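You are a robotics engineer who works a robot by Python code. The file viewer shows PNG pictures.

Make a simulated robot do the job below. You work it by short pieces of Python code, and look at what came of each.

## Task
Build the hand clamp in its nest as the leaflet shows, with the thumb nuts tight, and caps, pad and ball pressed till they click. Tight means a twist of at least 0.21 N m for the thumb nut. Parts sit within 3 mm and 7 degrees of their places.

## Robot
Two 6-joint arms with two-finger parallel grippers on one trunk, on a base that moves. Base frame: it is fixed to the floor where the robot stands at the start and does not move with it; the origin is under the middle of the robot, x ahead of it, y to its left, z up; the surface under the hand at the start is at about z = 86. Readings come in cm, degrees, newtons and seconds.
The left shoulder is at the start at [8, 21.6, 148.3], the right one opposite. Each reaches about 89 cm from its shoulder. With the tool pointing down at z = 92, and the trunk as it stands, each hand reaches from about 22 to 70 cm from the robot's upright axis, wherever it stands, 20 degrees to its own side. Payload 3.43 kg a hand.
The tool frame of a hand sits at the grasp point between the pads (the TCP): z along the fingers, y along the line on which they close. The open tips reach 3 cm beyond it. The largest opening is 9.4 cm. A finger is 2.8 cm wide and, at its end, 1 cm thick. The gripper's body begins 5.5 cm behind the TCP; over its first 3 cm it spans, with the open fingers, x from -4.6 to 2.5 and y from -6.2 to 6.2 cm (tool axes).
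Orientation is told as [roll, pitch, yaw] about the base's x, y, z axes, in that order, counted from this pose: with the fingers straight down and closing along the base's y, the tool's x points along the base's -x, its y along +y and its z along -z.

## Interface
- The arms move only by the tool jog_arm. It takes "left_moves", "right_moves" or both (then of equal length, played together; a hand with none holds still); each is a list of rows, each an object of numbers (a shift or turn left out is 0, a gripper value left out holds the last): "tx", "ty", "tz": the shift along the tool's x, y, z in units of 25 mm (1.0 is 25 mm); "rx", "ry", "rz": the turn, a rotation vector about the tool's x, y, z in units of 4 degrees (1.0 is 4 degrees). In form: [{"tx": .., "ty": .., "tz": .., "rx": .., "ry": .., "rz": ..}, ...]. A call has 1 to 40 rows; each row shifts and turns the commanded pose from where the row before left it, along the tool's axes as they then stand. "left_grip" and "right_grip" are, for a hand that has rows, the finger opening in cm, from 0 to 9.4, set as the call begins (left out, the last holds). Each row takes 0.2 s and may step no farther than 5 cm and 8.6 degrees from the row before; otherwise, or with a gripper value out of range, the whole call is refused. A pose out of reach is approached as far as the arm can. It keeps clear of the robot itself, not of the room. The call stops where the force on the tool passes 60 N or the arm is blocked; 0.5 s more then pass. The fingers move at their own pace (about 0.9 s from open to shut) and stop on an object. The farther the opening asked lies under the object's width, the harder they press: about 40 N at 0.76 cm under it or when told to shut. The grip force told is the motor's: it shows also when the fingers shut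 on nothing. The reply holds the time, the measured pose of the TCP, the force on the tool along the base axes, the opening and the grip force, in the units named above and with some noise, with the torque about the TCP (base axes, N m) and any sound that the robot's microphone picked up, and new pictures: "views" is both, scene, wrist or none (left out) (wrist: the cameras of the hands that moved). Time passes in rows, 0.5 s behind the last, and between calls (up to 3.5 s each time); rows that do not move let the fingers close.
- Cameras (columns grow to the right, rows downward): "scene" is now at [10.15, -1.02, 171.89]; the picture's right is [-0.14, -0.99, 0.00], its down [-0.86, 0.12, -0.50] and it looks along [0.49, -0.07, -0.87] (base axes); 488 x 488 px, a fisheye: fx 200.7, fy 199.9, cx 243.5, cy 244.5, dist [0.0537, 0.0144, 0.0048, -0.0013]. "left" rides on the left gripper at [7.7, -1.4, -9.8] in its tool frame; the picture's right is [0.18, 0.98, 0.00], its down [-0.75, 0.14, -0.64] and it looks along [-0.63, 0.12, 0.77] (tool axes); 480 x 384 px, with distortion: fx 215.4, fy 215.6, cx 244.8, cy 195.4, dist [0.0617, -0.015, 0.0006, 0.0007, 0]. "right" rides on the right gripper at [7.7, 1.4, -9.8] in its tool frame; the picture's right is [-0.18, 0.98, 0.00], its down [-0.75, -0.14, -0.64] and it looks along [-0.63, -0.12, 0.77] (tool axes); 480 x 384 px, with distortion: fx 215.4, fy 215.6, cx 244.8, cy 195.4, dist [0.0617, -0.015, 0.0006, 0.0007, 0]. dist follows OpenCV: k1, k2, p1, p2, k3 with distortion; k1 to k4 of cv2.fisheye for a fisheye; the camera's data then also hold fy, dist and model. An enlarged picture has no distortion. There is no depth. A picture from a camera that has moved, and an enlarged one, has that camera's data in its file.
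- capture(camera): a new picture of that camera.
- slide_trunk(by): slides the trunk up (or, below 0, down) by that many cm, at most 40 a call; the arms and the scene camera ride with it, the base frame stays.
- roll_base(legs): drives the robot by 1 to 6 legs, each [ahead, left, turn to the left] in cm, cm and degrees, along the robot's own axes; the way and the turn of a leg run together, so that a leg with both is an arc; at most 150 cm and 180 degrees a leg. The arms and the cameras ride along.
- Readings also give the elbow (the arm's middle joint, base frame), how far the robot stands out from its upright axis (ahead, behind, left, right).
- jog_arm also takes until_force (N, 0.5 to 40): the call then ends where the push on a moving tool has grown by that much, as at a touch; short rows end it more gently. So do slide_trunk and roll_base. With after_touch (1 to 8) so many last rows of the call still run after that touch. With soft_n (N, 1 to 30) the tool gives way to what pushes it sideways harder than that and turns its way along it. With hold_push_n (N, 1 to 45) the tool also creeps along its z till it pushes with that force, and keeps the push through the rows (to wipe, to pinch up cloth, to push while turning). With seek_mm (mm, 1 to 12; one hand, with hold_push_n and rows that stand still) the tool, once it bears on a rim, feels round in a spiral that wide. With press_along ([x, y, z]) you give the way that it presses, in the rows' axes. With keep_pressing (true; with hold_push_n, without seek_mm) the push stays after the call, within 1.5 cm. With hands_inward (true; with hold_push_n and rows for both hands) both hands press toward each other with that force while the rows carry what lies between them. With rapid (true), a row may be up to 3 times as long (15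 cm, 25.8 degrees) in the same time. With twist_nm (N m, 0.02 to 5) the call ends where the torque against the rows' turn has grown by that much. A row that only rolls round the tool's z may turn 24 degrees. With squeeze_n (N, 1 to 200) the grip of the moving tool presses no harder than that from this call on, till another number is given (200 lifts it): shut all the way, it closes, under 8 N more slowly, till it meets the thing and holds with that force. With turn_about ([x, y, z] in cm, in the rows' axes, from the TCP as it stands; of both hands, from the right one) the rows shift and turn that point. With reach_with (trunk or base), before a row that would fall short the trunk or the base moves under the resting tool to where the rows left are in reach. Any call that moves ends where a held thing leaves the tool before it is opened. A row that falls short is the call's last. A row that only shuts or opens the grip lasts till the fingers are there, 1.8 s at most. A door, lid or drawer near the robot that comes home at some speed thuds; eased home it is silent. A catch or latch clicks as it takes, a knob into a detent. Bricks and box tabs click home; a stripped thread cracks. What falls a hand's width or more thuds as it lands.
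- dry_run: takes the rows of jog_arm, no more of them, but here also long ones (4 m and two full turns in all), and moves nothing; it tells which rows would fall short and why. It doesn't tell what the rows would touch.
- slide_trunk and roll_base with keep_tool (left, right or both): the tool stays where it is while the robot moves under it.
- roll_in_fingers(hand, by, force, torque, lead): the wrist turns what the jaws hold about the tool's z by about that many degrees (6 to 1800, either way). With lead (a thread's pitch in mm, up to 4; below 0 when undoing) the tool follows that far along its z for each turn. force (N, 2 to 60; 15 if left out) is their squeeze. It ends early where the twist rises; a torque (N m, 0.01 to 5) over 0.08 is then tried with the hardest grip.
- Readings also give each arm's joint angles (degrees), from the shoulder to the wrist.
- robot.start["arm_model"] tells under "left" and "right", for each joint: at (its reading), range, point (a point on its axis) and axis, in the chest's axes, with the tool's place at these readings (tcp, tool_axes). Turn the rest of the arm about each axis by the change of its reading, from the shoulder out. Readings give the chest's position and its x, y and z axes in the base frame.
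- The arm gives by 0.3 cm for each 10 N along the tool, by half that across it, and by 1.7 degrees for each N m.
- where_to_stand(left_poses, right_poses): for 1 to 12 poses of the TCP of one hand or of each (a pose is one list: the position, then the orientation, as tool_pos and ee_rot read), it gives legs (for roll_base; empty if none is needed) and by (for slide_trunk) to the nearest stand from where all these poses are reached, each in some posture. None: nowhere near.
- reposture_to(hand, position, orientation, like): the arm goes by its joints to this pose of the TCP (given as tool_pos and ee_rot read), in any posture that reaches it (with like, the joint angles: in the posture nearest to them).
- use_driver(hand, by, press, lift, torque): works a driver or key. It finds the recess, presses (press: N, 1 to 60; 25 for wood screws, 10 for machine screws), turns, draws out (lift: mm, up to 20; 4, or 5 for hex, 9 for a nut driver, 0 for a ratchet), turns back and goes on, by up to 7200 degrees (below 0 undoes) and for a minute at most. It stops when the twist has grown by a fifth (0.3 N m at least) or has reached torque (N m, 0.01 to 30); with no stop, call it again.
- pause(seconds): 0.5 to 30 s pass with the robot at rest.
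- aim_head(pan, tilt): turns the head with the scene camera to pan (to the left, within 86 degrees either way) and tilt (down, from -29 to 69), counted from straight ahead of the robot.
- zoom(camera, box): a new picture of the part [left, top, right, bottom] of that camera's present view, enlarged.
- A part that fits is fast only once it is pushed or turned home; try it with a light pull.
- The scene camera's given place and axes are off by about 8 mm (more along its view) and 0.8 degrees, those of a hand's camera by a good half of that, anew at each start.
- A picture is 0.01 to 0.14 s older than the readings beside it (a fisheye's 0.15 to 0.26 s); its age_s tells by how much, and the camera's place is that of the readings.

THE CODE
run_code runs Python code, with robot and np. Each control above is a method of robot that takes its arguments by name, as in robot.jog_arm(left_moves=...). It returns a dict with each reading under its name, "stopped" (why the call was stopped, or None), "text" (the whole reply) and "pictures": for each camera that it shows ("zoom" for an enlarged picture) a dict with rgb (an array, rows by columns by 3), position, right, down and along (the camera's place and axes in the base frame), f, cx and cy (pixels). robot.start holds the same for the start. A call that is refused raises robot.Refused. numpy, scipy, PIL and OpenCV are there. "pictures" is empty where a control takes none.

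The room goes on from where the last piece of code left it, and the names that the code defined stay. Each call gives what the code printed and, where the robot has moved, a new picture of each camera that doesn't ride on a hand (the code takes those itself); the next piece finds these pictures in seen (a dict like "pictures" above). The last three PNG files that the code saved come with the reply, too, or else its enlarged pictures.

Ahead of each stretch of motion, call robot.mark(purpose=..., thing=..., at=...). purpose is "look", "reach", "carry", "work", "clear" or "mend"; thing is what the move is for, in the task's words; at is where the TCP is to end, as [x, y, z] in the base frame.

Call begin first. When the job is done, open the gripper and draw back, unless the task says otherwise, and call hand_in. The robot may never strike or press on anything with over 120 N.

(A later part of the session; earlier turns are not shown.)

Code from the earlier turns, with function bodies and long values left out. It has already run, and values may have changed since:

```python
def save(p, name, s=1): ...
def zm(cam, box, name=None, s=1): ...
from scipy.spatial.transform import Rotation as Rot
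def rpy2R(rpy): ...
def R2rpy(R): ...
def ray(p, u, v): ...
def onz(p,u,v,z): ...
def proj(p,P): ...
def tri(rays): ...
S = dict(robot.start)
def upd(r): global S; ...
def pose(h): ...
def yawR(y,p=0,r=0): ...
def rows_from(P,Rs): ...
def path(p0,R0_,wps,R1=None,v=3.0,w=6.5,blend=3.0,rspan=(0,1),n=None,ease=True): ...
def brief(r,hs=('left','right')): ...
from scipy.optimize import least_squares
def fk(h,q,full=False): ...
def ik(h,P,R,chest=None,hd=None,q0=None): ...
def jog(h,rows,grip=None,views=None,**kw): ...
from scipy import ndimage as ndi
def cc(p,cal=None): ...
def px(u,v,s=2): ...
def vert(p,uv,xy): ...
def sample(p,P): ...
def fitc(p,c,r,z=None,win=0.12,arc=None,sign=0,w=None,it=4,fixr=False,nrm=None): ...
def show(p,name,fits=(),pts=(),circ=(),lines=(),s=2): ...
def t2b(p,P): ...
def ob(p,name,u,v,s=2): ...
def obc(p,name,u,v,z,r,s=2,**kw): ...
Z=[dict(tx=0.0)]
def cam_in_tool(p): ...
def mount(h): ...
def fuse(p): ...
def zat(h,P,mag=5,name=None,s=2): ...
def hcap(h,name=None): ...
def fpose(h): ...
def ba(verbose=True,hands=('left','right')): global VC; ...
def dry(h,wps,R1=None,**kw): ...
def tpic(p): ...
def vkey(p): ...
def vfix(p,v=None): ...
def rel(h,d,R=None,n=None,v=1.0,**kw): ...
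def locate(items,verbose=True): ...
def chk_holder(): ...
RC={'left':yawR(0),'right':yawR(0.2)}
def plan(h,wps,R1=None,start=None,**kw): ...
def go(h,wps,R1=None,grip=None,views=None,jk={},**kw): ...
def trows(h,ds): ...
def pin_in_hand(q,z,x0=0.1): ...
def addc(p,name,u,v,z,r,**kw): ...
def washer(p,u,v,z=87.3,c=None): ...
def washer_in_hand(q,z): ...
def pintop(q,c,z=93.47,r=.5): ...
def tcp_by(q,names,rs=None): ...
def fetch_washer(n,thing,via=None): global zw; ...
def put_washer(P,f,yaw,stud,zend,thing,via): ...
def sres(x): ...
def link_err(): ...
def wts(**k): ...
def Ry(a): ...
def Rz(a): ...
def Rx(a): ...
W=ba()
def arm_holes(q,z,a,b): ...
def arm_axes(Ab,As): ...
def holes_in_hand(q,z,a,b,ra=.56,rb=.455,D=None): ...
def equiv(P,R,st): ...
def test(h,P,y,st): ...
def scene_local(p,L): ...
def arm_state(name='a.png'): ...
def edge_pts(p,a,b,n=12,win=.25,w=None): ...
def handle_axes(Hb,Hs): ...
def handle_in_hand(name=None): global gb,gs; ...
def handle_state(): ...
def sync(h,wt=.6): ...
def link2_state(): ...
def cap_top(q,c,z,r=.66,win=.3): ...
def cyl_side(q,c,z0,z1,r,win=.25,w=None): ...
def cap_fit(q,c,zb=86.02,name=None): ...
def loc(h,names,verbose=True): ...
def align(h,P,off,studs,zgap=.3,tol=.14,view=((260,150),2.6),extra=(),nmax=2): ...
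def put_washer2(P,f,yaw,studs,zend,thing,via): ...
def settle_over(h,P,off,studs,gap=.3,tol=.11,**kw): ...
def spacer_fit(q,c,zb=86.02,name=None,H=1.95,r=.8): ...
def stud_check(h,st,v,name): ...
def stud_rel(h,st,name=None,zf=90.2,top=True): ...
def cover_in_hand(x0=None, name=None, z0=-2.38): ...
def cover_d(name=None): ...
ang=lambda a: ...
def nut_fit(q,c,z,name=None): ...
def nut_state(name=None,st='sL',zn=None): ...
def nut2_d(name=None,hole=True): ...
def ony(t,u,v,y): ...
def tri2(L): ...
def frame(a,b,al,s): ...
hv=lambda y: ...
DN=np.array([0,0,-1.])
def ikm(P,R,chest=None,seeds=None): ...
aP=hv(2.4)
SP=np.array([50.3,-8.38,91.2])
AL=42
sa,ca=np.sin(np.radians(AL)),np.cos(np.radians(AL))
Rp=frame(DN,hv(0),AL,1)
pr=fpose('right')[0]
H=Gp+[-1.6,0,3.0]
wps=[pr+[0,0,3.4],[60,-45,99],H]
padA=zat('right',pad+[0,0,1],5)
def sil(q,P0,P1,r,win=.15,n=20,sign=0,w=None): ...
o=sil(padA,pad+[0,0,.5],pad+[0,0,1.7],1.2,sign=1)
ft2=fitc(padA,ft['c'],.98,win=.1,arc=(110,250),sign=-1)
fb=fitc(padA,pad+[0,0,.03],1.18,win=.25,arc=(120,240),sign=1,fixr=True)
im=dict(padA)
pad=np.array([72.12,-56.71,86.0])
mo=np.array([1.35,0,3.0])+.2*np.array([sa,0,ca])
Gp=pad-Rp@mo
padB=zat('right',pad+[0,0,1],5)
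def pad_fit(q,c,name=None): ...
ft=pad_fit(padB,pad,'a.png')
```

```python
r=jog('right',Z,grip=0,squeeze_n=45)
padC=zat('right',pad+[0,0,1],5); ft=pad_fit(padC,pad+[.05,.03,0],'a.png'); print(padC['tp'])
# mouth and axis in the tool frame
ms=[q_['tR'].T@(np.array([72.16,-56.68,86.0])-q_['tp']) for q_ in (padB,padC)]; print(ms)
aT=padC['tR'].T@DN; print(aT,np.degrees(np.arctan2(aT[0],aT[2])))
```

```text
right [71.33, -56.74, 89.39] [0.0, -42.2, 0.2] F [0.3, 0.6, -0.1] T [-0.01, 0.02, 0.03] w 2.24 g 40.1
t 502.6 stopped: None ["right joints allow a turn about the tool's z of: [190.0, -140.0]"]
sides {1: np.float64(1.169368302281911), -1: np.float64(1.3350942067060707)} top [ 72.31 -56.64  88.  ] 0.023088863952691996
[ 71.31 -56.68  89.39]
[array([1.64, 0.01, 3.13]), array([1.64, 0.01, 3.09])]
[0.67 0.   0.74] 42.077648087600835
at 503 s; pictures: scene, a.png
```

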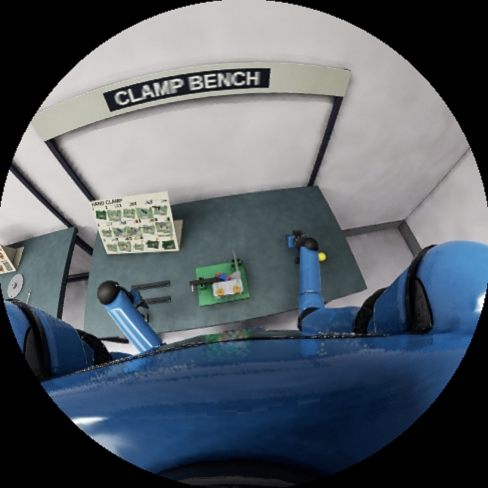

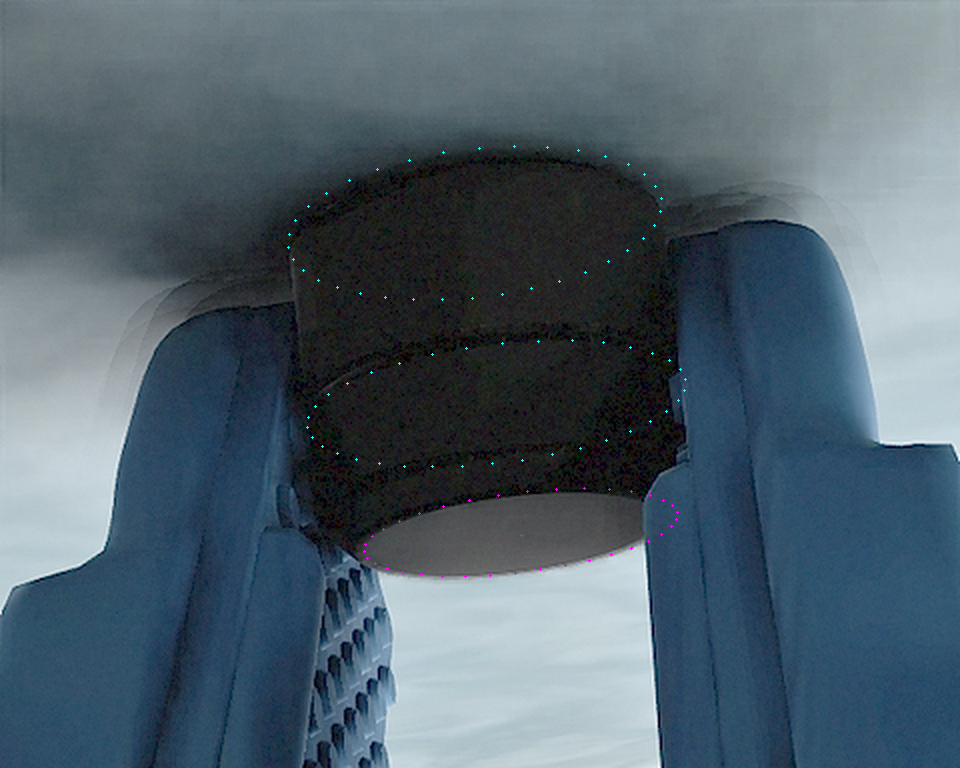

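```python
mP=np.array([1.63,0,3.08]); aT=np.array([sa,0,ca])
Rq=frame(aP,DN,AL,1)
def path2(p0,Ra,wps,Rb,rv=None,rspan=(0,1),**kw):
    P,_=path(p0,Ra,wps,Ra,**kw); L=np.r_[0,np.cumsum(np.linalg.norm(np.diff(P,axis=0),axis=1))]; s=L/L[-1]
    sr=np.clip((s-rspan[0])/(rspan[1]-rspan[0]),0,1)
    if rv is None: rv=Rot.from_matrix(Rb@Ra.T).as_rotvec(degrees=True)
    return P,[Rot.from_rotvec(rv*x,degrees=True).as_matrix()@Ra for x in sr]
def track(P,Rs,chest=None,q0=None,every=3):
    q=np.array(S['right_joint angles'],float) if q0 is None else np.array(q0,float); mm=99
    for i,(p_,R_) in enumerate(zip(P,Rs)):
        q,e,m=ik('right',p_,R_,chest=chest,q0=q); mm=min(mm,m)
        if i%every==0 or i==len(P)-1: print(i,p_.round(1),q.round(0),e,m)
    return mm
sync('right'); pr=fpose('right')[0]
Hq=SP-1.1*aP-Rq@mP; print(Hq)
rv=Rot.from_matrix(Rq@RC['right'].T).as_rotvec(degrees=True); print(rv,np.linalg.norm(rv),rv@RC['right'][:,2])
if rv@RC['right'][:,2]>0: rv=rv*(1-360/np.linalg.norm(rv))
wps=[pr+[-1,0,10],[47,-15,100.8],Hq+[-1.2,0,5.5],Hq]
P,Rs=path2(pr,RC['right'],wps,Rq,rv=rv,rspan=(.05,.88),blend=4,n=38)
track(P,Rs); rows=rows_from(P,Rs); print(max(np.linalg.norm([r_['rx'],r_['ry'],r_['rz']])*4 for r_ in rows))
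print(robot.dry_run(right_moves=rows)['text'])
```

```text
[45.82 -8.57 92.05]
[ 126.18    2.72 -126.09] 178.4031634147183 178.1439854702919
0 [ 71.3 -56.7  89.4] [ 17.   3.   0.  80.  17. -43. -26.] 0.0 67.4
3 [ 71.2 -56.7  90.5] [ 17.   3.   0.  82.  16. -45. -25.] 0.0 64.7
6 [ 70.9 -56.7  93.8] [ 18.   1.   0.  90.  15. -51. -26.] 0.0 57.1
9 [ 69.6 -55.4  98.8] [ 16.  -2.   0. 102.  11. -59. -38.] 0.0 45.1
12 [ 66.1 -49.2  99.6] [  6.  -9.   0. 111.   2. -58. -49.] 0.0 36.4
15 [ 62.5 -42.8  99.9] [ -8. -15.   0. 116. -10. -57. -56.] 0.0 31.3
18 [ 59.  -36.4 100.1] [-25. -18.   0. 118. -23. -59. -60.] 0.0 29.0
21 [ 55.4 -30.  100.3] [-42. -18.   0. 118. -34. -66. -67.] 0.0 29.4
24 [ 51.8 -23.6 100.5] [-58. -14.   0. 115. -41. -75. -78.] 0.0 32.2
27 [ 48.2 -17.2 100.7] [-70.  -8.   0. 110. -44. -82. -93.] 0.0 32.8
30 [ 45.6 -11.2  98.8] [ -77.   -1.    0.   99.  -46.  -84. -106.] 0.0 30.2
33 [45.2 -8.6 95.1] [ -78.    3.    0.   88.  -47.  -80. -100.] 0.0 28.7
36 [45.7 -8.6 92.5] [-78.   4.   0.  82. -48. -76. -97.] 0.0 29.5
38 [45.8 -8.6 92. ] [-77.   4.   0.  81. -48. -76. -96.] 0.0 29.6
7.793152531603846
right hand would fall short: row 26, 27, 28, 29, 30, 31, 32, 37 (row 26: the arm would meet the robot's body; short by 1.9 cm and 6.0 degrees; no clear posture reaches the last pose from here; it does with the base -14.1 cm ahead and 14.1 to the left; with reach_with the robot looks for a place from which the rows are in reach)
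at 503 s; pictures: scene
```

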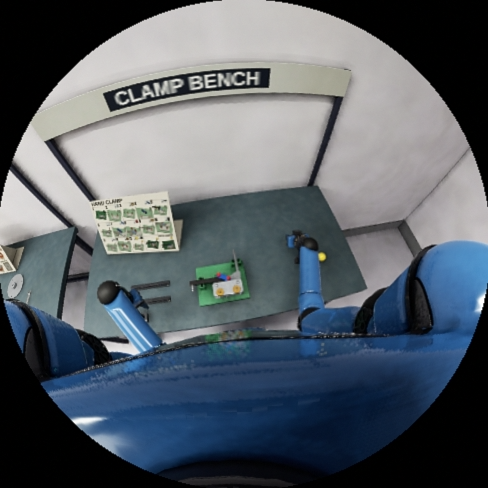

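```python
def padR(be): return frame(aP,Rot.from_rotvec(aP*be,degrees=True).apply(DN),AL,1)
for be in (0,10,20,30,40,50):
    R_=padR(be); H_=SP-1.3*aP-R_@mP
    rv=Rot.from_matrix(R_@RC['right'].T).as_rotvec(degrees=True)
    if rv@RC['right'][:,2]>0: rv=rv*(1-360/np.linalg.norm(rv))
    P,Rs=path2(pr,RC['right'],[pr+[-1,0,10],[52,-16,100.5],H_+[.5,0,5.0],H_],R_,rv=rv,rspan=(.05,.88),blend=3,n=38)
    t=robot.dry_run(right_moves=rows_from(P,Rs))['text']; print(be,H_.round(1),t[:260])
```

```text
0 [45.6 -8.6 92. ] right hand would fall short: row 27, 28, 29, 30, 31, 32, 33, 34, 35, 36, 37 (row 27: the arm would meet the robot's body; short by 2.5 cm and 8.0 degrees; no clear posture reaches the last pose from here; it does with the base -14.1 cm ahead and 14.1 to the le
10 [45.6 -8.7 92. ] right hand would fall short: row 27, 28, 29, 30, 31, 32, 33, 34, 35, 36, 37 (row 27: the arm would meet the robot's body; short by 0.9 cm and 3.0 degrees; no clear posture reaches the last pose from here; it does with the base 0.0 cm ahead and 20.0 to the left
20 [45.6 -8.9 92. ] right hand would fall short: row 28, 29, 30, 31, 32, 33, 34, 35, 36, 37 (row 28: the arm would meet the robot's body; short by 1.0 cm and 3.0 degrees; no clear posture reaches the last pose from here; it does with the base -7.1 cm ahead and 7.1 to the left; it
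30 [45.6 -9.  91.9] right hand would fall short: row 29, 30, 31, 32, 33, 34, 35, 36, 37 (row 29: the arm would meet the robot's body; short by 2.0 cm and 6.0 degrees; no clear posture reaches the last pose from here; it does with the base -7.1 cm ahead and 7.1 to the left; it doe
40 [45.6 -9.1 91.9] right hand would fall short: row 29, 30, 31, 32, 33, 34, 35, 36, 37 (row 29: the arm would meet the robot's body; short by 0.6 cm and 2.0 degrees; no clear posture reaches the last pose from here; it does with the base -7.1 cm ahead and 7.1 to the left; it doe
50 [45.7 -9.2 91.7] right hand would fall short: row 30, 31, 32, 33, 34, 35, 36, 37 (row 30: the arm would meet the robot's body; short by 1.4 cm and 3.0 degrees; no clear posture reaches the last pose from here; it does with the base 0.0 cm ahead and 10.0 to the left; it does wi
at 503 s; pictures: scene
```

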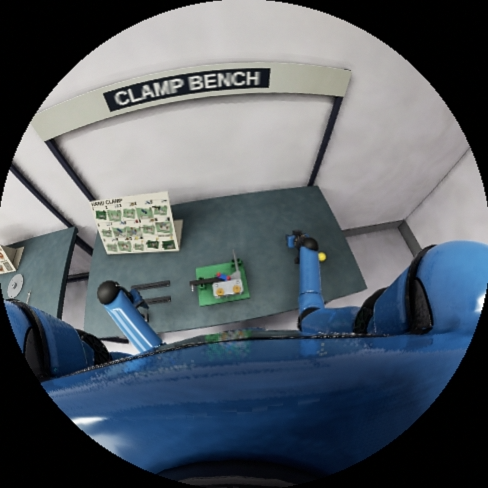

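```python
def tstand(P,R,st,via=None):
    Pe,Re=equiv(P,R,st); rv=Rot.from_matrix(Re@RC['right'].T).as_rotvec(degrees=True)
    if rv@RC['right'][:,2]>0: rv=rv*(1-360/np.linalg.norm(rv))
    P_,Rs=path2(pr,RC['right'],[pr+[-1,0,10],Pe+[6,-7,8.5],Pe+[.5,0,5],Pe],Re,rv=rv,rspan=(.05,.88),blend=3,n=38)
    t=robot.dry_run(right_moves=rows_from(P_,Rs))['text']
    return 'ok' if 'every row' in t else t[29:75]
for be in (0,20):
    R_=padR(be); H_=SP-1.8*aP-R_@mP
    for dx,dy,dh in ((-5,0,0),(-9,0,0),(-13,0,0),(-5,8,0),(-9,8,0),(0,14,0),(-4,14,0),(0,20,0),(0,8,15),(-4,6,15),(0,14,15)):
        st=(14.29+dx,-24.06+dy,dh); Pe,Re=equiv(H_,R_,st)
        print(be,(dx,dy,dh),tstand(H_,R_,st),ik('right',Pe,Re,q0=[-60,0,0,80,-45,-70,-95])[0].round(0))
```

```text
0 (-5, 0, 0) row 28, 29, 30, 31, 32, 33, 34, 35, 36, 37 (ro [ -71.    6.    0.   79.  -47.  -71. -100.]
0 (-9, 0, 0) row 29, 30, 31, 32, 33, 34, 35, 36, 37 (row 29 [ -66.    8.    0.   75.  -47.  -66. -104.]
0 (-13, 0, 0) row 31, 32, 33, 34, 35, 36, 37 (row 31: the ar [ -61.   12.    0.   71.  -46.  -62. -107.]
0 (-5, 8, 0) row 30, 31, 32, 33 (row 30: the arm would meet [ -66.   -6.    0.   92.  -46.  -68. -105.]
0 (-9, 8, 0) ok [ -60.   -3.    0.   89.  -45.  -64. -110.]
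0 (0, 14, 0) row 29, 30, 31, 32, 33, 34, 35, 36, 37 (row 29 [ -72.  -18.    0.  102.  -47.  -71. -100.]
0 (-4, 14, 0) row 34, 35, 36, 37 (row 34: the arm would meet [ -63.  -15.    0.  100.  -46.  -65. -107.]
0 (0, 20, 0) row 31, 32, 33, 34, 35, 36, 37 (row 31: the ar [ -66.  -26.    0.  108.  -47.  -65. -102.]
0 (0, 8, 15) row 30, 31, 32, 33, 34, 35, 36, 37 (row 30: th [-70. -15.   0. 100. -48. -82. -91.]
0 (-4, 6, 15) ok [-63. -11.   0.  96. -48. -76. -97.]
0 (0, 14, 15) row 30, 31, 32, 33, 34, 35, 36, 37 (row 30: th [-69. -24.   0. 106. -48. -79. -90.]
20 (-5, 0, 0) row 30, 31, 32, 33, 34, 35, 36, 37 (row 30: th [-68.  -1.   0.  85. -46. -55. -88.]
20 (-9, 0, 0) row 32, 33, 34, 35, 36, 37 (row 32: the arm wo [-62.   1.   0.  82. -43. -50. -93.]
20 (-13, 0, 0) ok [-57.   5.   0.  78. -41. -46. -98.]
20 (-5, 8, 0) ok [-62. -13.   0.  96. -43. -50. -93.]
20 (-9, 8, 0) ok [ -55.  -10.    0.   94.  -39.  -46. -101.]
20 (0, 14, 0) row 31, 32, 33, 34, 35, 36, 37 (row 31: the ar [-67. -24.   0. 105. -47. -51. -86.]
20 (-4, 14, 0) ok [-56. -21.   0. 103. -41. -45. -97.]
20 (0, 20, 0) ok [-57. -32.   0. 109. -45. -42. -92.]
20 (0, 8, 15) row 30, 31, 32, 33, 34, 35, 36, 37 (row 30: th [-69. -22.   0. 103. -51. -65. -74.]
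20 (-4, 6, 15) ok [-60. -18.   0. 100. -48. -59. -82.]
20 (0, 14, 15) row 31, 32, 33, 34, 35, 37 (row 31: the arm wo [-66. -31.   0. 109. -52. -60. -72.]
at 503 s; pictures: scene
```

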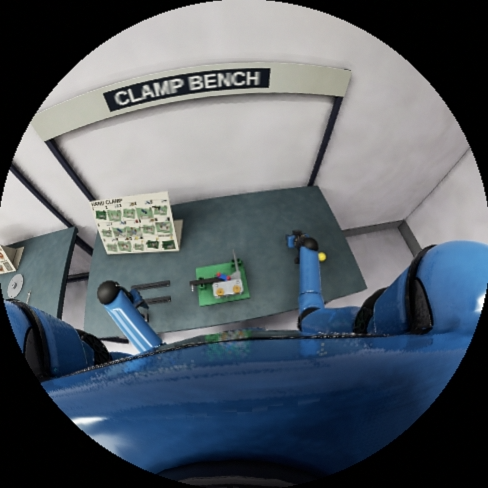

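```python
robot.mark(purpose='carry',thing='pad',at=list(map(float,SP+1.1*aP-Rq@mP)))
Ra=RC['right']; rv=Rot.from_matrix(Rq@Ra.T).as_rotvec(degrees=True)
if rv@Ra[:,2]>0: rv=rv*(1-360/np.linalg.norm(rv))
Rm=Rot.from_rotvec(rv*.22,degrees=True).as_matrix()@Ra
go('right',[pr+[0,0,5],pr+[-1.5,2,10.6]],Rm,start=pr,rspan=(.25,1),w=8)
r=upd(robot.roll_base(legs=[[-10,10,0]])); brief(r); print(S['robot x, y, heading'])
RC['right']=fpose('right')[1]; RC['left']=fpose('left')[1]; pr=fpose('right')[0]
Hq=SP-1.2*aP-Rq@mP
P,Rs=path2(pr,RC['right'],[Hq+[2.5,-4,8.6],Hq+[-.5,0,5],Hq],Rq,rspan=(0,.8),blend=3,n=31)
track(P,Rs); rows=rows_from(P,Rs); print(max(np.linalg.norm([r_['rx'],r_['ry'],r_['rz']])*4 for r_ in rows))
print(robot.dry_run(right_moves=rows)['text'])
q=zat('right',(247,150),5,'a.png')
```

```text
right [69.73, -54.5, 99.96] [-32.4, -30.8, 48.2] F [-1.4, -0.8, -0.7] T [0.0, -0.01, 0.02] w 2.24 g 40.2
t 504.9 stopped: None ["right joints allow a turn about the tool's z of: [220.0, -110.0]"]
left [32.48, 22.33, 99.24] [-0.2, -0.4, 34.9] F [-0.5, -0.6, 0.1] T [-0.03, -0.03, 0.0] w 3.23 g 0.1
right [59.46, -44.27, 100.11] [-32.4, -30.8, 48.3] F [-0.2, 1.1, -0.7] T [-0.04, 0.05, -0.03] w 2.24 g 40.0
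t 507.0 stopped: None []
[3.91, -14.07, 0.4]
0 [ 59.4 -44.2 100.1] [ 14.  -2.   0. 105.   8. -60. -54.] 0.0 42.4
3 [ 59.  -43.2 100.1] [ 12.  -3.   0. 106.   7. -59. -57.] 0.0 41.4
6 [ 57.9 -40.2 100.2] [  7.  -6.   0. 108.   3. -58. -64.] 0.0 38.8
9 [ 56.2 -35.2 100.2] [ -2. -10.   0. 111.  -5. -56. -74.] 0.0 35.7
12 [ 54.3 -29.8 100.3] [-13. -12.   0. 113. -14. -56. -85.] 0.0 33.9
15 [ 52.4 -24.3 100.4] [-24. -12.   0. 113. -22. -58. -95.] 0.0 33.6
18 [ 50.5 -18.9 100.5] [ -35.  -11.    0.  112.  -29.  -62. -108.] 0.0 34.8
21 [ 48.5 -13.5 100.4] [ -45.   -9.    0.  110.  -34.  -66. -122.] 0.0 37.5
24 [45.9 -9.5 97.6] [ -53.   -7.    0.  103.  -39.  -67. -122.] 0.0 44.3
27 [45.5 -8.6 93.9] [ -55.   -6.    0.   95.  -42.  -63. -116.] 0.0 52.1
30 [45.7 -8.6 92.2] [ -55.   -5.    0.   91.  -43.  -60. -114.] 0.0 52.4
31 [45.7 -8.6 92. ] [ -55.   -5.    0.   91.  -43.  -60. -114.] 0.0 52.4
7.725116069572409
every row is in reach
at 507 s; pictures: scene, a.png
```

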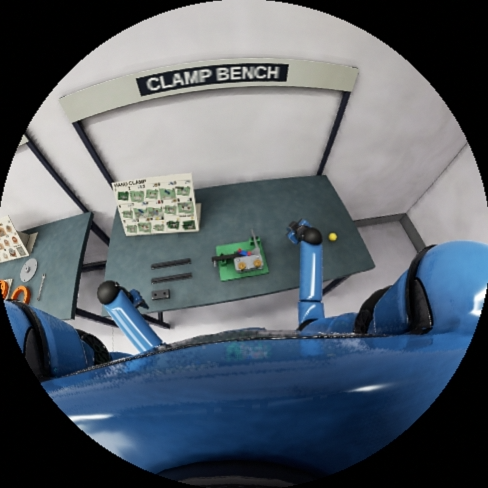

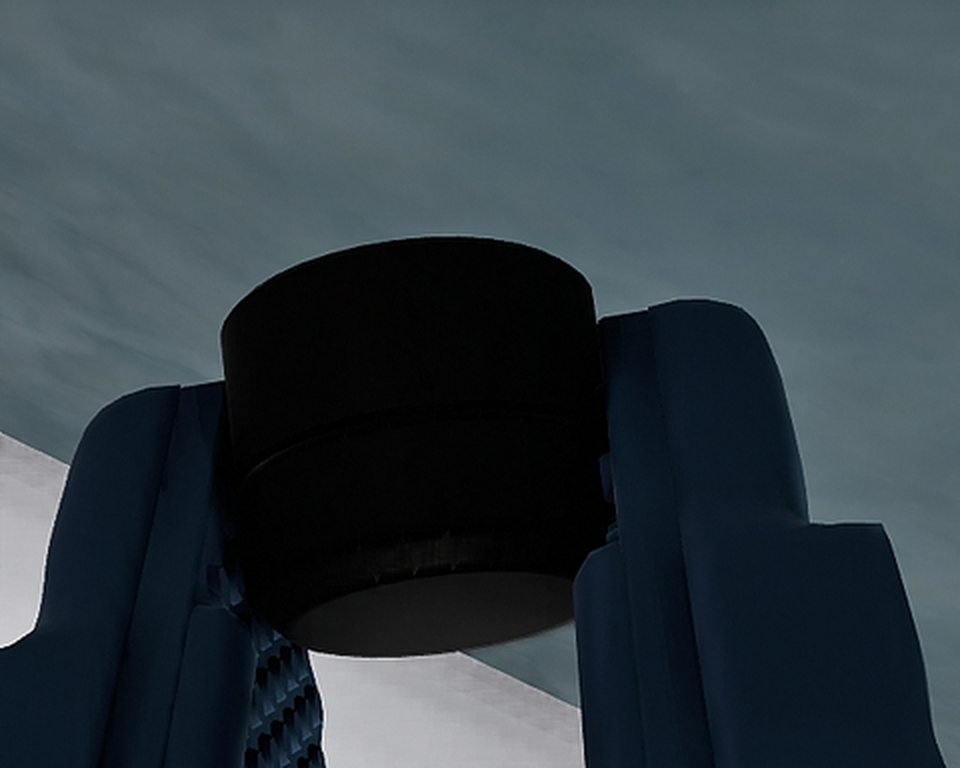

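```python
def toolpic(p):
    pm,Rm=mount(p['h']); q=dict(p); q['position']=pm.copy(); q['right'],q['down'],q['along']=Rm.T; return q
def pad_in_hand(q,m0,name=None):
    t=toolpic(q); c=cc(t); e1=np.array([0,1.,0]); obs=[]
    def ring(m,a,tt,r,th):
        e2=np.cross(a,e1); return m-a*tt+r*(np.outer(np.cos(th),e1)+np.outer(np.sin(th),e2))
    a=aT.copy(); sgn=np.sign(np.cross(a,e1)@(c['position']-m0))
    specs=[(.04,1.195,np.radians(np.arange(25,156,4))*sgn,1,'rim'),(2.0,.995,-np.radians(np.arange(45,125,4))*sgn,-1,'far'),(2.0,.935,np.radians(np.arange(45,135,4))*sgn,1,'near')]
    pts=[]
    for tt,r_,th,dirn,nm in specs:
        for P in ring(m0,a,tt,r_,th):
            ss=np.arange(-.14,.14,.003); I=sample(c,P+np.outer(ss,a*dirn)).reshape(len(ss),3).sum(1)
            G=ndi.gaussian_filter1d(I,3,order=1,mode='nearest')*(-1 if nm=='near' else 1); pts.append((tt,r_,P+ss[G.argmax()]*a*dirn))
    o=sil(t,m0-a*.12,m0-a*.3,1.195,sign=1,win=.12,n=6)
    def res(x):
        m=x[:3]; a=np.array([np.sin(np.radians(x[3])),0,np.cos(np.radians(x[3]))]); out=[]
        for tt,r_,P in pts:
            uv=proj(c,P)[0]; R_=proj(c,ring(m,a,tt,r_,np.radians(np.arange(0,360,.25)))); k=np.linalg.norm(R_-uv,axis=1).argmin(); tg=R_[(k+1)%len(R_)]-R_[k-1]; n_=np.array([-tg[1],tg[0]])/np.linalg.norm(tg); out.append((uv-R_[k])@n_)
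        for sg,s,_,P in o:
            d=P-c['position']; n_=np.cross(d,a); n_/=np.linalg.norm(n_); out.append((abs(n_@(m-c['position']))-1.195)*80)
        return np.r_[out,(x[3]-AL)/1.0]
    s=least_squares(res,np.r_[m0,AL],loss='soft_l1',f_scale=.5,diff_step=1e-3,x_scale=[.1,.1,.1,1]); print('pad in tool',s.x.round(3),'rms px',np.median(np.abs(s.fun)).round(2))
    if name: im=dict(t); im['rgb']=np.clip((q['rgb']/255.)**.5*330,0,255).astype(np.uint8); show(im,name,pts=[p_[2] for p_ in pts[::2]]+[x[3] for x in o])
    return s.x
xp=pad_in_hand(q,mP+[0,.001,0],'a.png')
```

```text
pad in tool [ 1.61  0.    3.06 41.93] rms px 0.22
at 507 s; pictures: a.png
```

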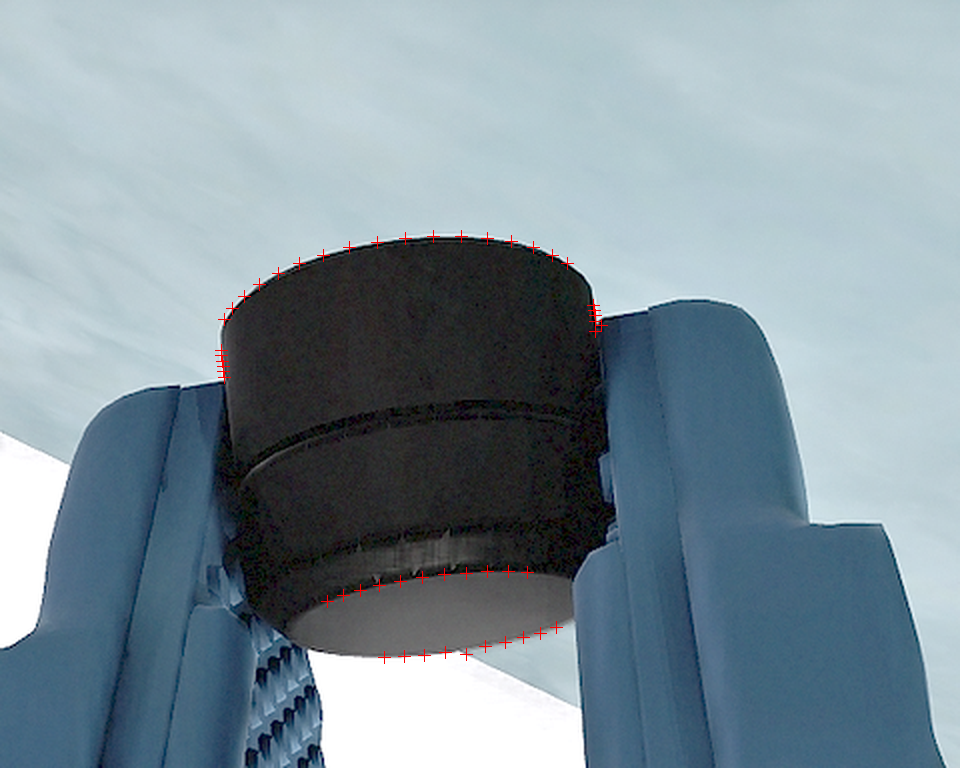

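```python
mP=xp[:3].copy(); mP[1]=0
p=zat('scene',W['sL'],14); f=fitc(p,np.r_[W['sL'][:2],94.49],1.46,win=.5,it=3,w=[1,0,-1],sign=-1,arc=(-70,70),fixr=True); dd=f['c']-W['sL']; print(dd,f['rms'])
show(p,'b.png',[f],pts=[W['pa1'],W['pa2'],SP,W['sR']])
if np.hypot(*dd[:2])<.4:
    Hq=SP-1.2*aP-Rq@mP
    P,Rs=path2(pr,RC['right'],[Hq+[2.5,-4,8.6],Hq+[-.5,0,5],Hq],Rq,rspan=(0,.8),blend=3,n=31)
    r=jog('right',rows_from(P,Rs)); RC['right']=Rq
    q=zat('right',SP+.5*aP,3.5); print(q['tp'],R2rpy(q['tR']),R2rpy(Rq),q['tp']+q['tR']@mP)
    show(q,'a.png',pts=[SP,W['pa1'],W['pa2']],lines=[[SP-3*aP,SP+3*aP]]); hcap('right','c.png')
```

```text
[-0.05  0.11 -0.34] 0.007911023122803451
right [46.08, -8.66, 92.04] [-0.3, 48.0, -178.0] F [0.0, 1.0, -1.1] T [-0.03, 0.02, 0.04] w 2.24 g 39.8
t 513.6 stopped: None ["right joints allow a turn about the tool's z of: [280.0, -50.0]"]
[46.   -8.59 92.1 ] [  -0.34   48.05 -177.94] [   0.    48.  -177.6] [49.35 -8.45 91.26]
at 514 s; pictures: scene, b.png, a.png, c.png
```

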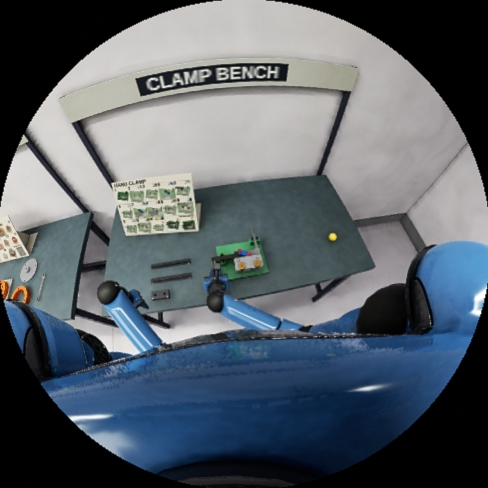

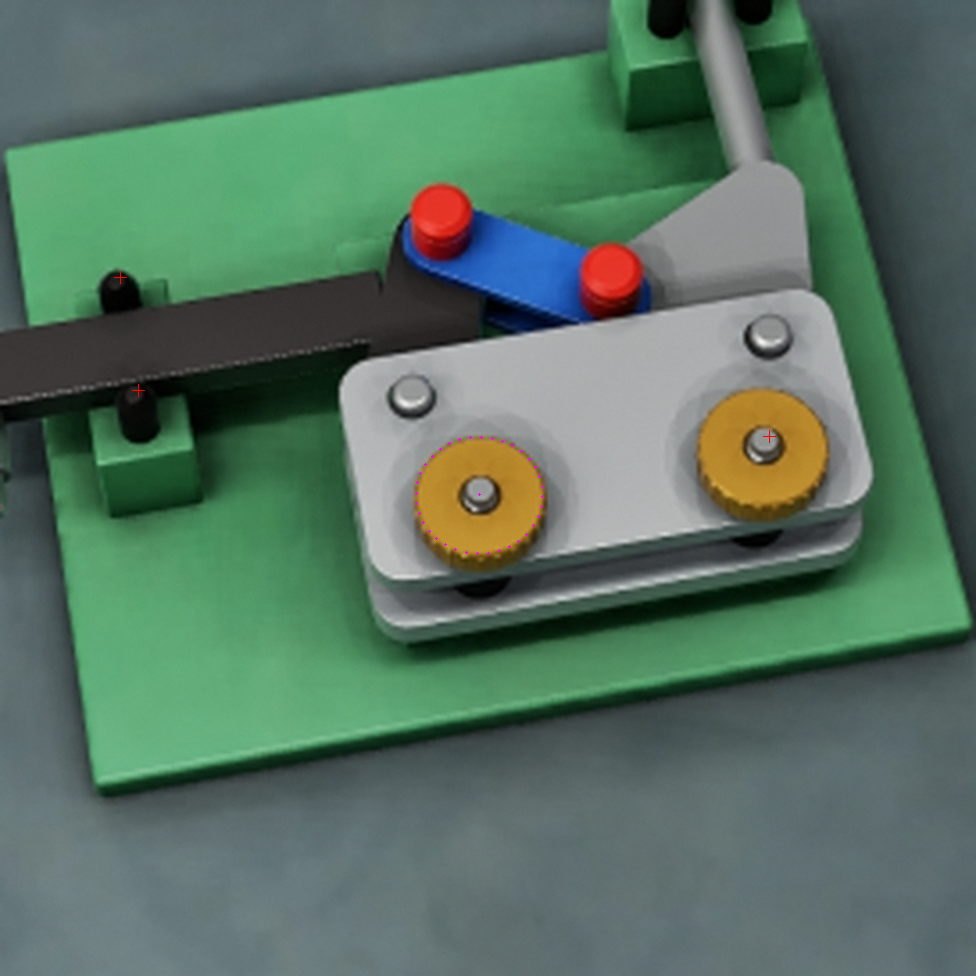

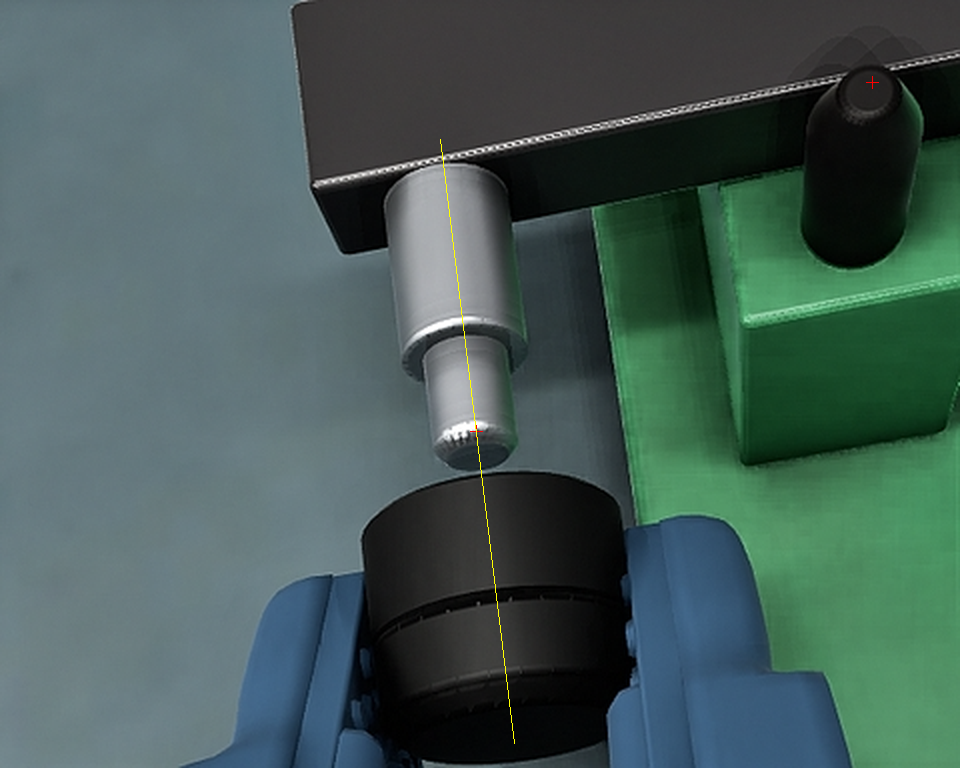

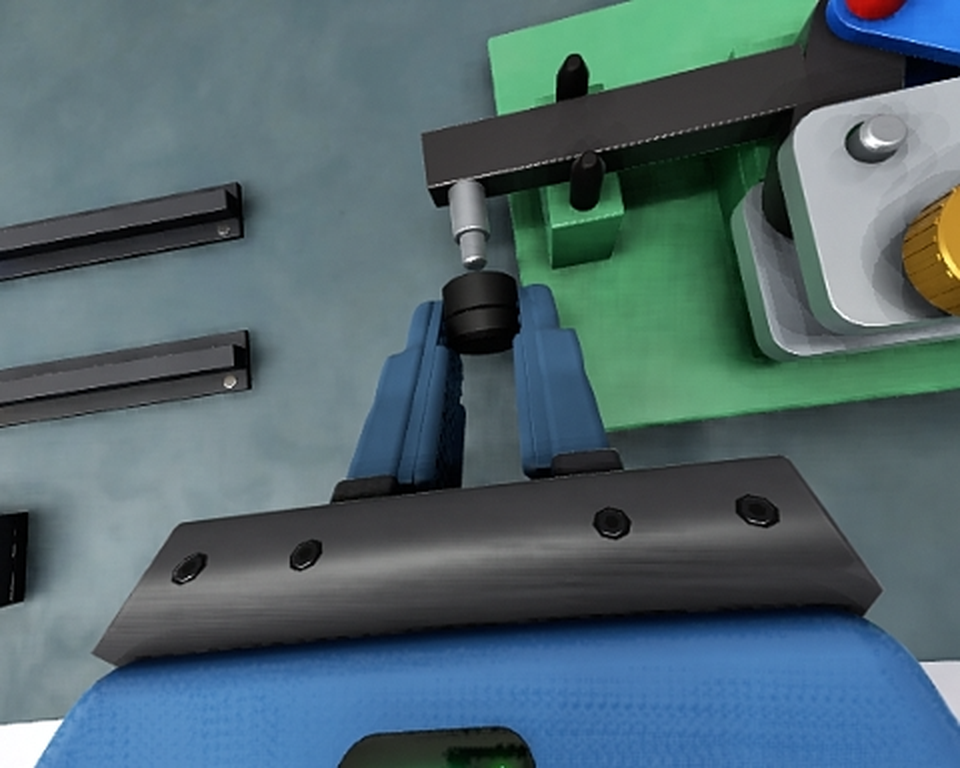

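```python
def cyl_fit(q,segs,P0,a0,fixz=None):
    """segs: (t0,t1,r) along a0 from P0. Returns the axis point and yaw; height from the widths unless fixz"""
    c=cc(q); obs=[]
    for t0,t1,r_ in segs:
        for x in sil(q,P0+a0*t0,P0+a0*t1,r_,win=.13,n=12): obs.append((r_,x[3],x[0]))
    ey=np.cross([0,0,1.],a0)
    def res(x):
        a=Rot.from_euler('z',x[2],degrees=True).apply(a0); m=P0+ey*x[0]+[0,0,x[1]]; o=[]
        for r_,P,sg in obs:
            n_=np.cross(P-c['position'],a); n_/=np.linalg.norm(n_); o.append((abs(n_@(m-c['position']))-r_*x[3])/.005)
        return np.r_[o,(x[3]-1)/1e-4 if fixz is None else (m[2]-fixz)/1e-3,x[2]/1.5]
    s=least_squares(res,[0,0,0,1],loss='soft_l1'); x=s.x
    m=P0+ey*x[0]+[0,0,x[1]]; print('axis',m.round(2),'yaw',round(x[2],2),'scale',round(x[3],4),'res',np.median(np.abs(s.fun)).round(2))
    return m,x,[o[1] for o in obs]
q=zat('right',SP+.9*aP,6)
S0=SP-.2*aP
m,x,pts=cyl_fit(q,[(.25,.8,.4),(1.3,2.3,.6)],S0,aP); m2,x2,_=cyl_fit(q,[(.25,.8,.4),(1.3,2.3,.6)],S0,aP,fixz=91.2)
fe=fitc(q,m2,.3,nrm=aP,win=.12,fixr=True); print(fe['c'],fe['rms'])
show(q,'a.png',[fe],pts=pts[::3])
qp=zat('right',[53.8,-12,92.4],6); fs=[fitc(qp,W[n],.22,win=.15) for n in ('pa1','pa2')]; print([(f['c']-W[n]).round(2) for f,n in zip(fs,('pa1','pa2'))],[f['r'] for f in fs]); show(qp,'b.png',fs)
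print('mouth',q['tp']+q['tR']@mP,q['tR']@aT)
```

```text
axis [50.1  -8.32 90.66] yaw -0.01 scale 1.0 res 4.8
axis [50.1  -8.39 91.2 ] yaw -0.07 scale 0.9432 res 2.36
[50.1  -8.36 91.1 ] 0.0067006495699558355
[array([-0.04,  0.03,  0.  ]), array([-0.06,  0.03,  0.  ])] [np.float64(0.21326612864301858), np.float64(0.25188849606059466)]
mouth [49.35 -8.45 91.26] [1.   0.04 0.  ]
at 514 s; pictures: a.png, b.png
```

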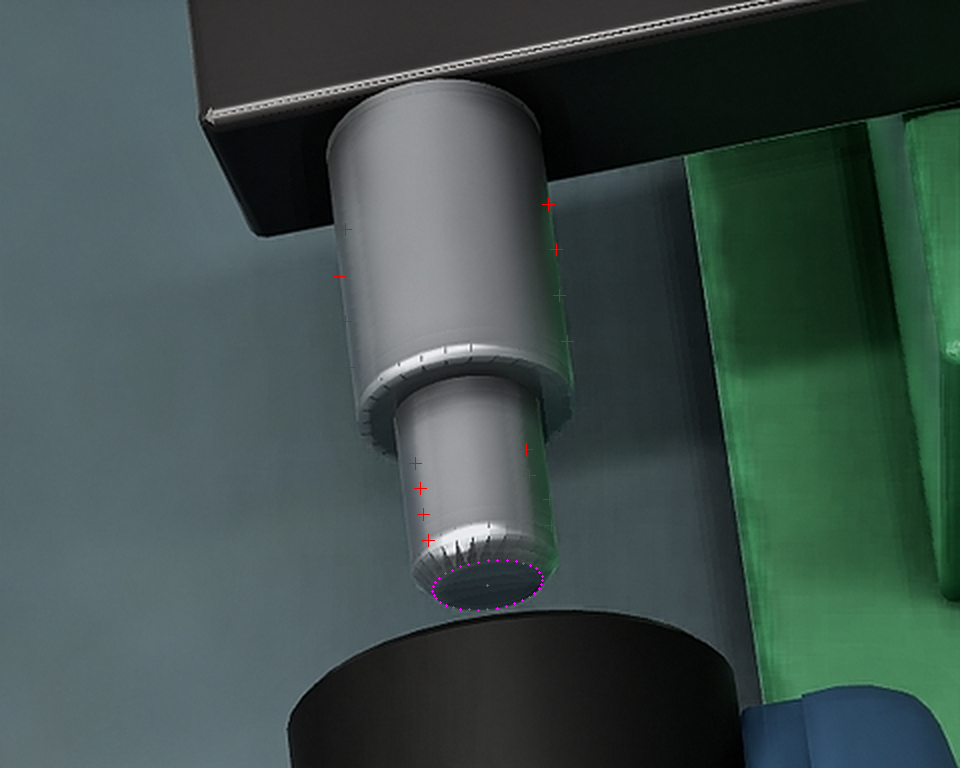

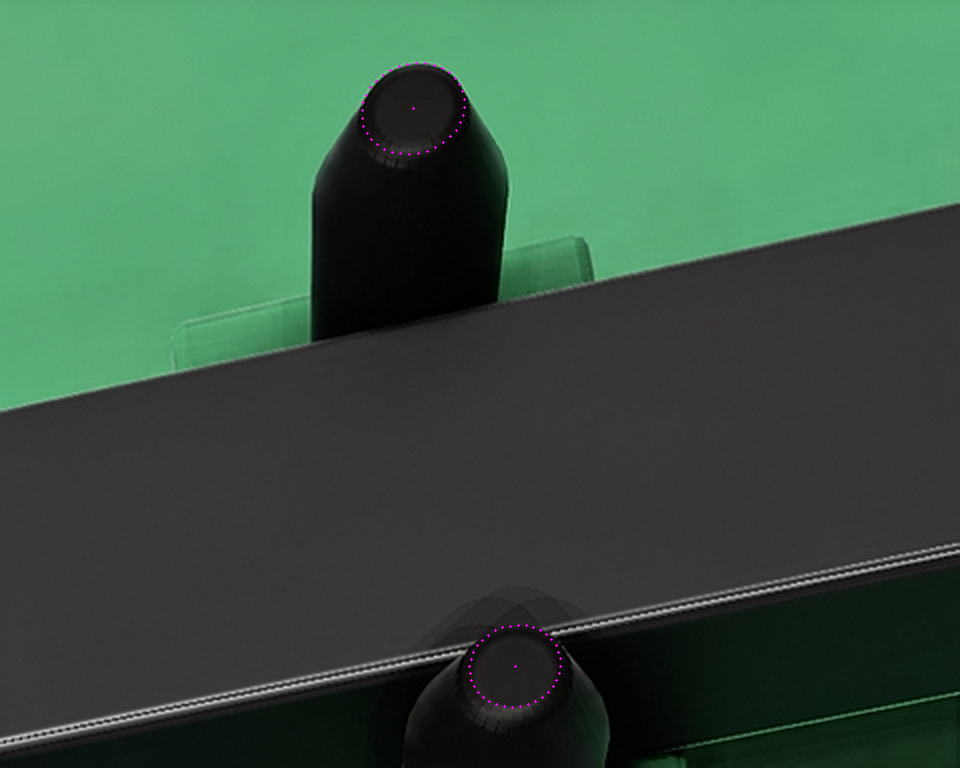

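```python
c=cc(q)
def axis_from(c,L,Rr,r_):
    # two outline lines, each by two pixels: the axis lies in the middle plane at r/sin(half angle)
    n=[np.cross(ray(c,*px(*E[0]))[1],ray(c,*px(*E[1]))[1]) for E in (L,Rr)]; n=[v/np.linalg.norm(v) for v in n]
    d0=ray(c,*px(*L[1]))[1]; d1=ray(c,*px(*Rr[1]))[1]
    if n[0]@d1<0: n[0]=-n[0]
    if n[1]@d0<0: n[1]=-n[1]
    return n
for L,Rr,r_,x0 in ((((327,160),(357,420)),((541,135),(573,400)),.6,52.0),(((394,420),(412,575)),((539,400),(560,555)),.4,50.7)):
    n=axis_from(c,L,Rr,r_); A=np.array([n[0],n[1],[1,0,0]]); b=np.array([n[0]@c['position']+r_,n[1]@c['position']+r_,x0]); print(r_,np.linalg.solve(A,b).round(3))
print('end at z 91.2',onz(c,*px(487,585),91.2),'shoulder',onz(c,*px(465,410),91.2),'cam',c['position'])
print('arm corner top/bottom',onz(c,*px(206,120),91.8),onz(c,*px(257,236),90.6))
```

```text
0.6 [52.   -8.27 91.05]
0.4 [50.7  -8.35 91.2 ]
end at z 91.2 [50.06 -8.37 91.2 ] shoulder [51.07 -8.32 91.2 ] cam [ 43.99 -10.2  104.32]
arm corner top/bottom [52.61 -7.13 91.8 ] [52.65 -7.1  90.6 ]
at 514 s; pictures: none, as the robot has not moved
```

```python
SPc=np.array([50.06,-8.37,91.18])
jog('right',trows('right',[aP*.24+[0,.02,-.025]]*2))
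q=zat('right',SP+.9*aP,6); M=q['tp']+q['tR']@mP; a_=q['tR']@aT; print('mouth',M,a_)
show(q,'a.png',lines=[[M-a_*.5,M+a_*3]],pts=[SPc+[0,0,0],SPc+aP*1.01]);
```

```text
right [46.59, -8.52, 91.94] [-0.4, 48.0, -178.0] F [-0.7, -0.1, -0.9] T [0.01, 0.0, -0.01] w 2.24 g 40.2
t 514.3 stopped: None ["right joints allow a turn about the tool's z of: [280.0, -50.0]"]
mouth [49.88 -8.34 91.08] [1.   0.04 0.  ]
at 514 s; pictures: scene, a.png
```

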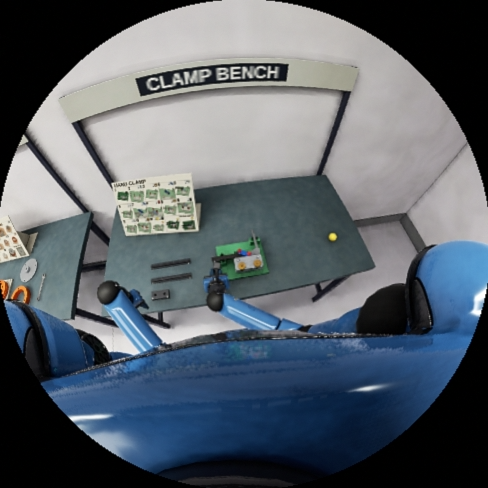

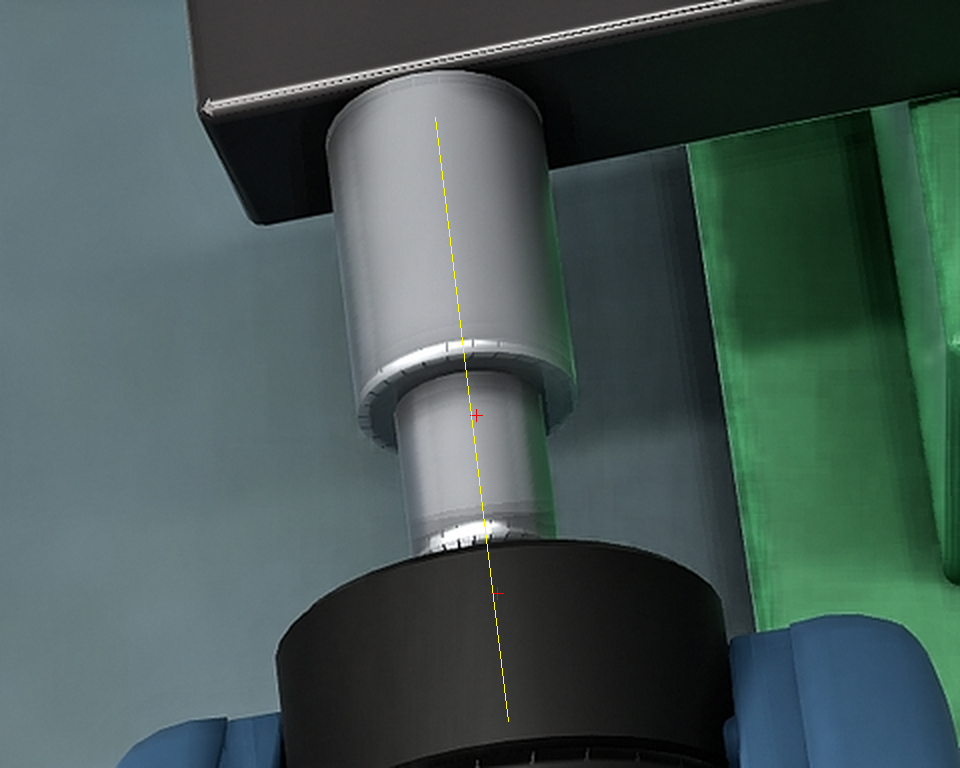

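```python
robot.mark(purpose='work',thing='pad',at=list(map(float,SPc+1.1*aP-Rq@mP)))
r=jog('right',trows('right',[aP*.15+[0,0,.03]]+[aP*.2]*7),until_force=7)
q=zat('right',SP+1.2*aP,4); M=q['tp']+q['tR']@mP; a_=q['tR']@aT; print('mouth',M,a_)
show(q,'a.png',lines=[[M-a_*.5,M+a_*3]],pts=[SPc+aP*1.01]);
```

```text
right [47.75, -8.64, 91.92] [-0.3, 48.0, -177.9] F [-2.9, 2.8, 0.0] T [0.03, 0.05, 0.01] w 2.24 g 39.7
t 516.4 stopped: None ["right joints allow a turn about the tool's z of: [280.0, -50.0]", 'heard: snap']
mouth [50.98 -8.47 91.09] [ 1.    0.04 -0.  ]
at 517 s; pictures: scene, a.png
```

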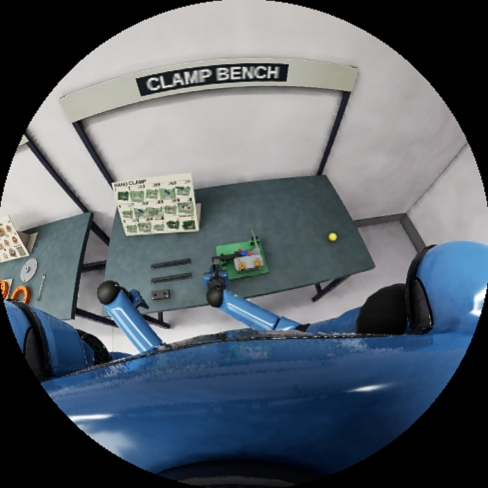

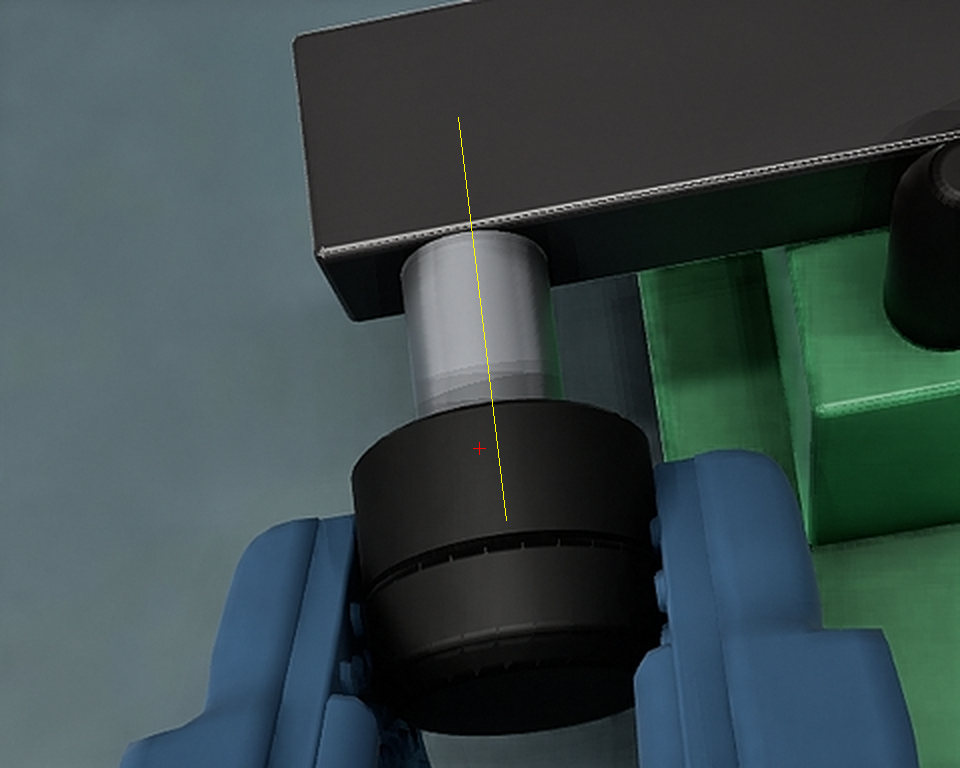

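```python
r=jog('right',trows('right',[aP*.15+[0,.04,0],aP*.15]),until_force=12)
q1=zat('right',SP+1.2*aP,4,'a.png'); print('mouth',q1['tp']+q1['tR']@mP)
r=jog('right',trows('right',[-aP*.3,-aP*.3,-aP*.2,-aP*.15,-aP*.15])+Z*2)
q=zat('right',SP+1.2*aP,4,'b.png'); print('mouth',q['tp']+q['tR']@mP, r.get('right_mean force'))
```

```text
right [47.82, -8.52, 92.03] [-0.4, 47.9, -178.2] F [-10.1, 1.4, 0.5] T [0.03, 0.04, -0.14] w 2.24 g 39.9
t 517.3 stopped: None ["right joints allow a turn about the tool's z of: [280.0, -50.0]"]
mouth [51.16 -8.31 91.16]
right [47.25, -8.52, 92.03] [-0.5, 48.0, -178.0] F [0.1, 0.5, 0.3] T [0.02, 0.02, -0.05] w 2.24 g 39.4
t 519.3 stopped: None ["right joints allow a turn about the tool's z of: [280.0, -50.0]", 'heard: pop']
mouth [50.49 -8.34 91.16] [-0.43, -0.31, -0.04]
at 519 s; pictures: scene, a.png, b.png
```

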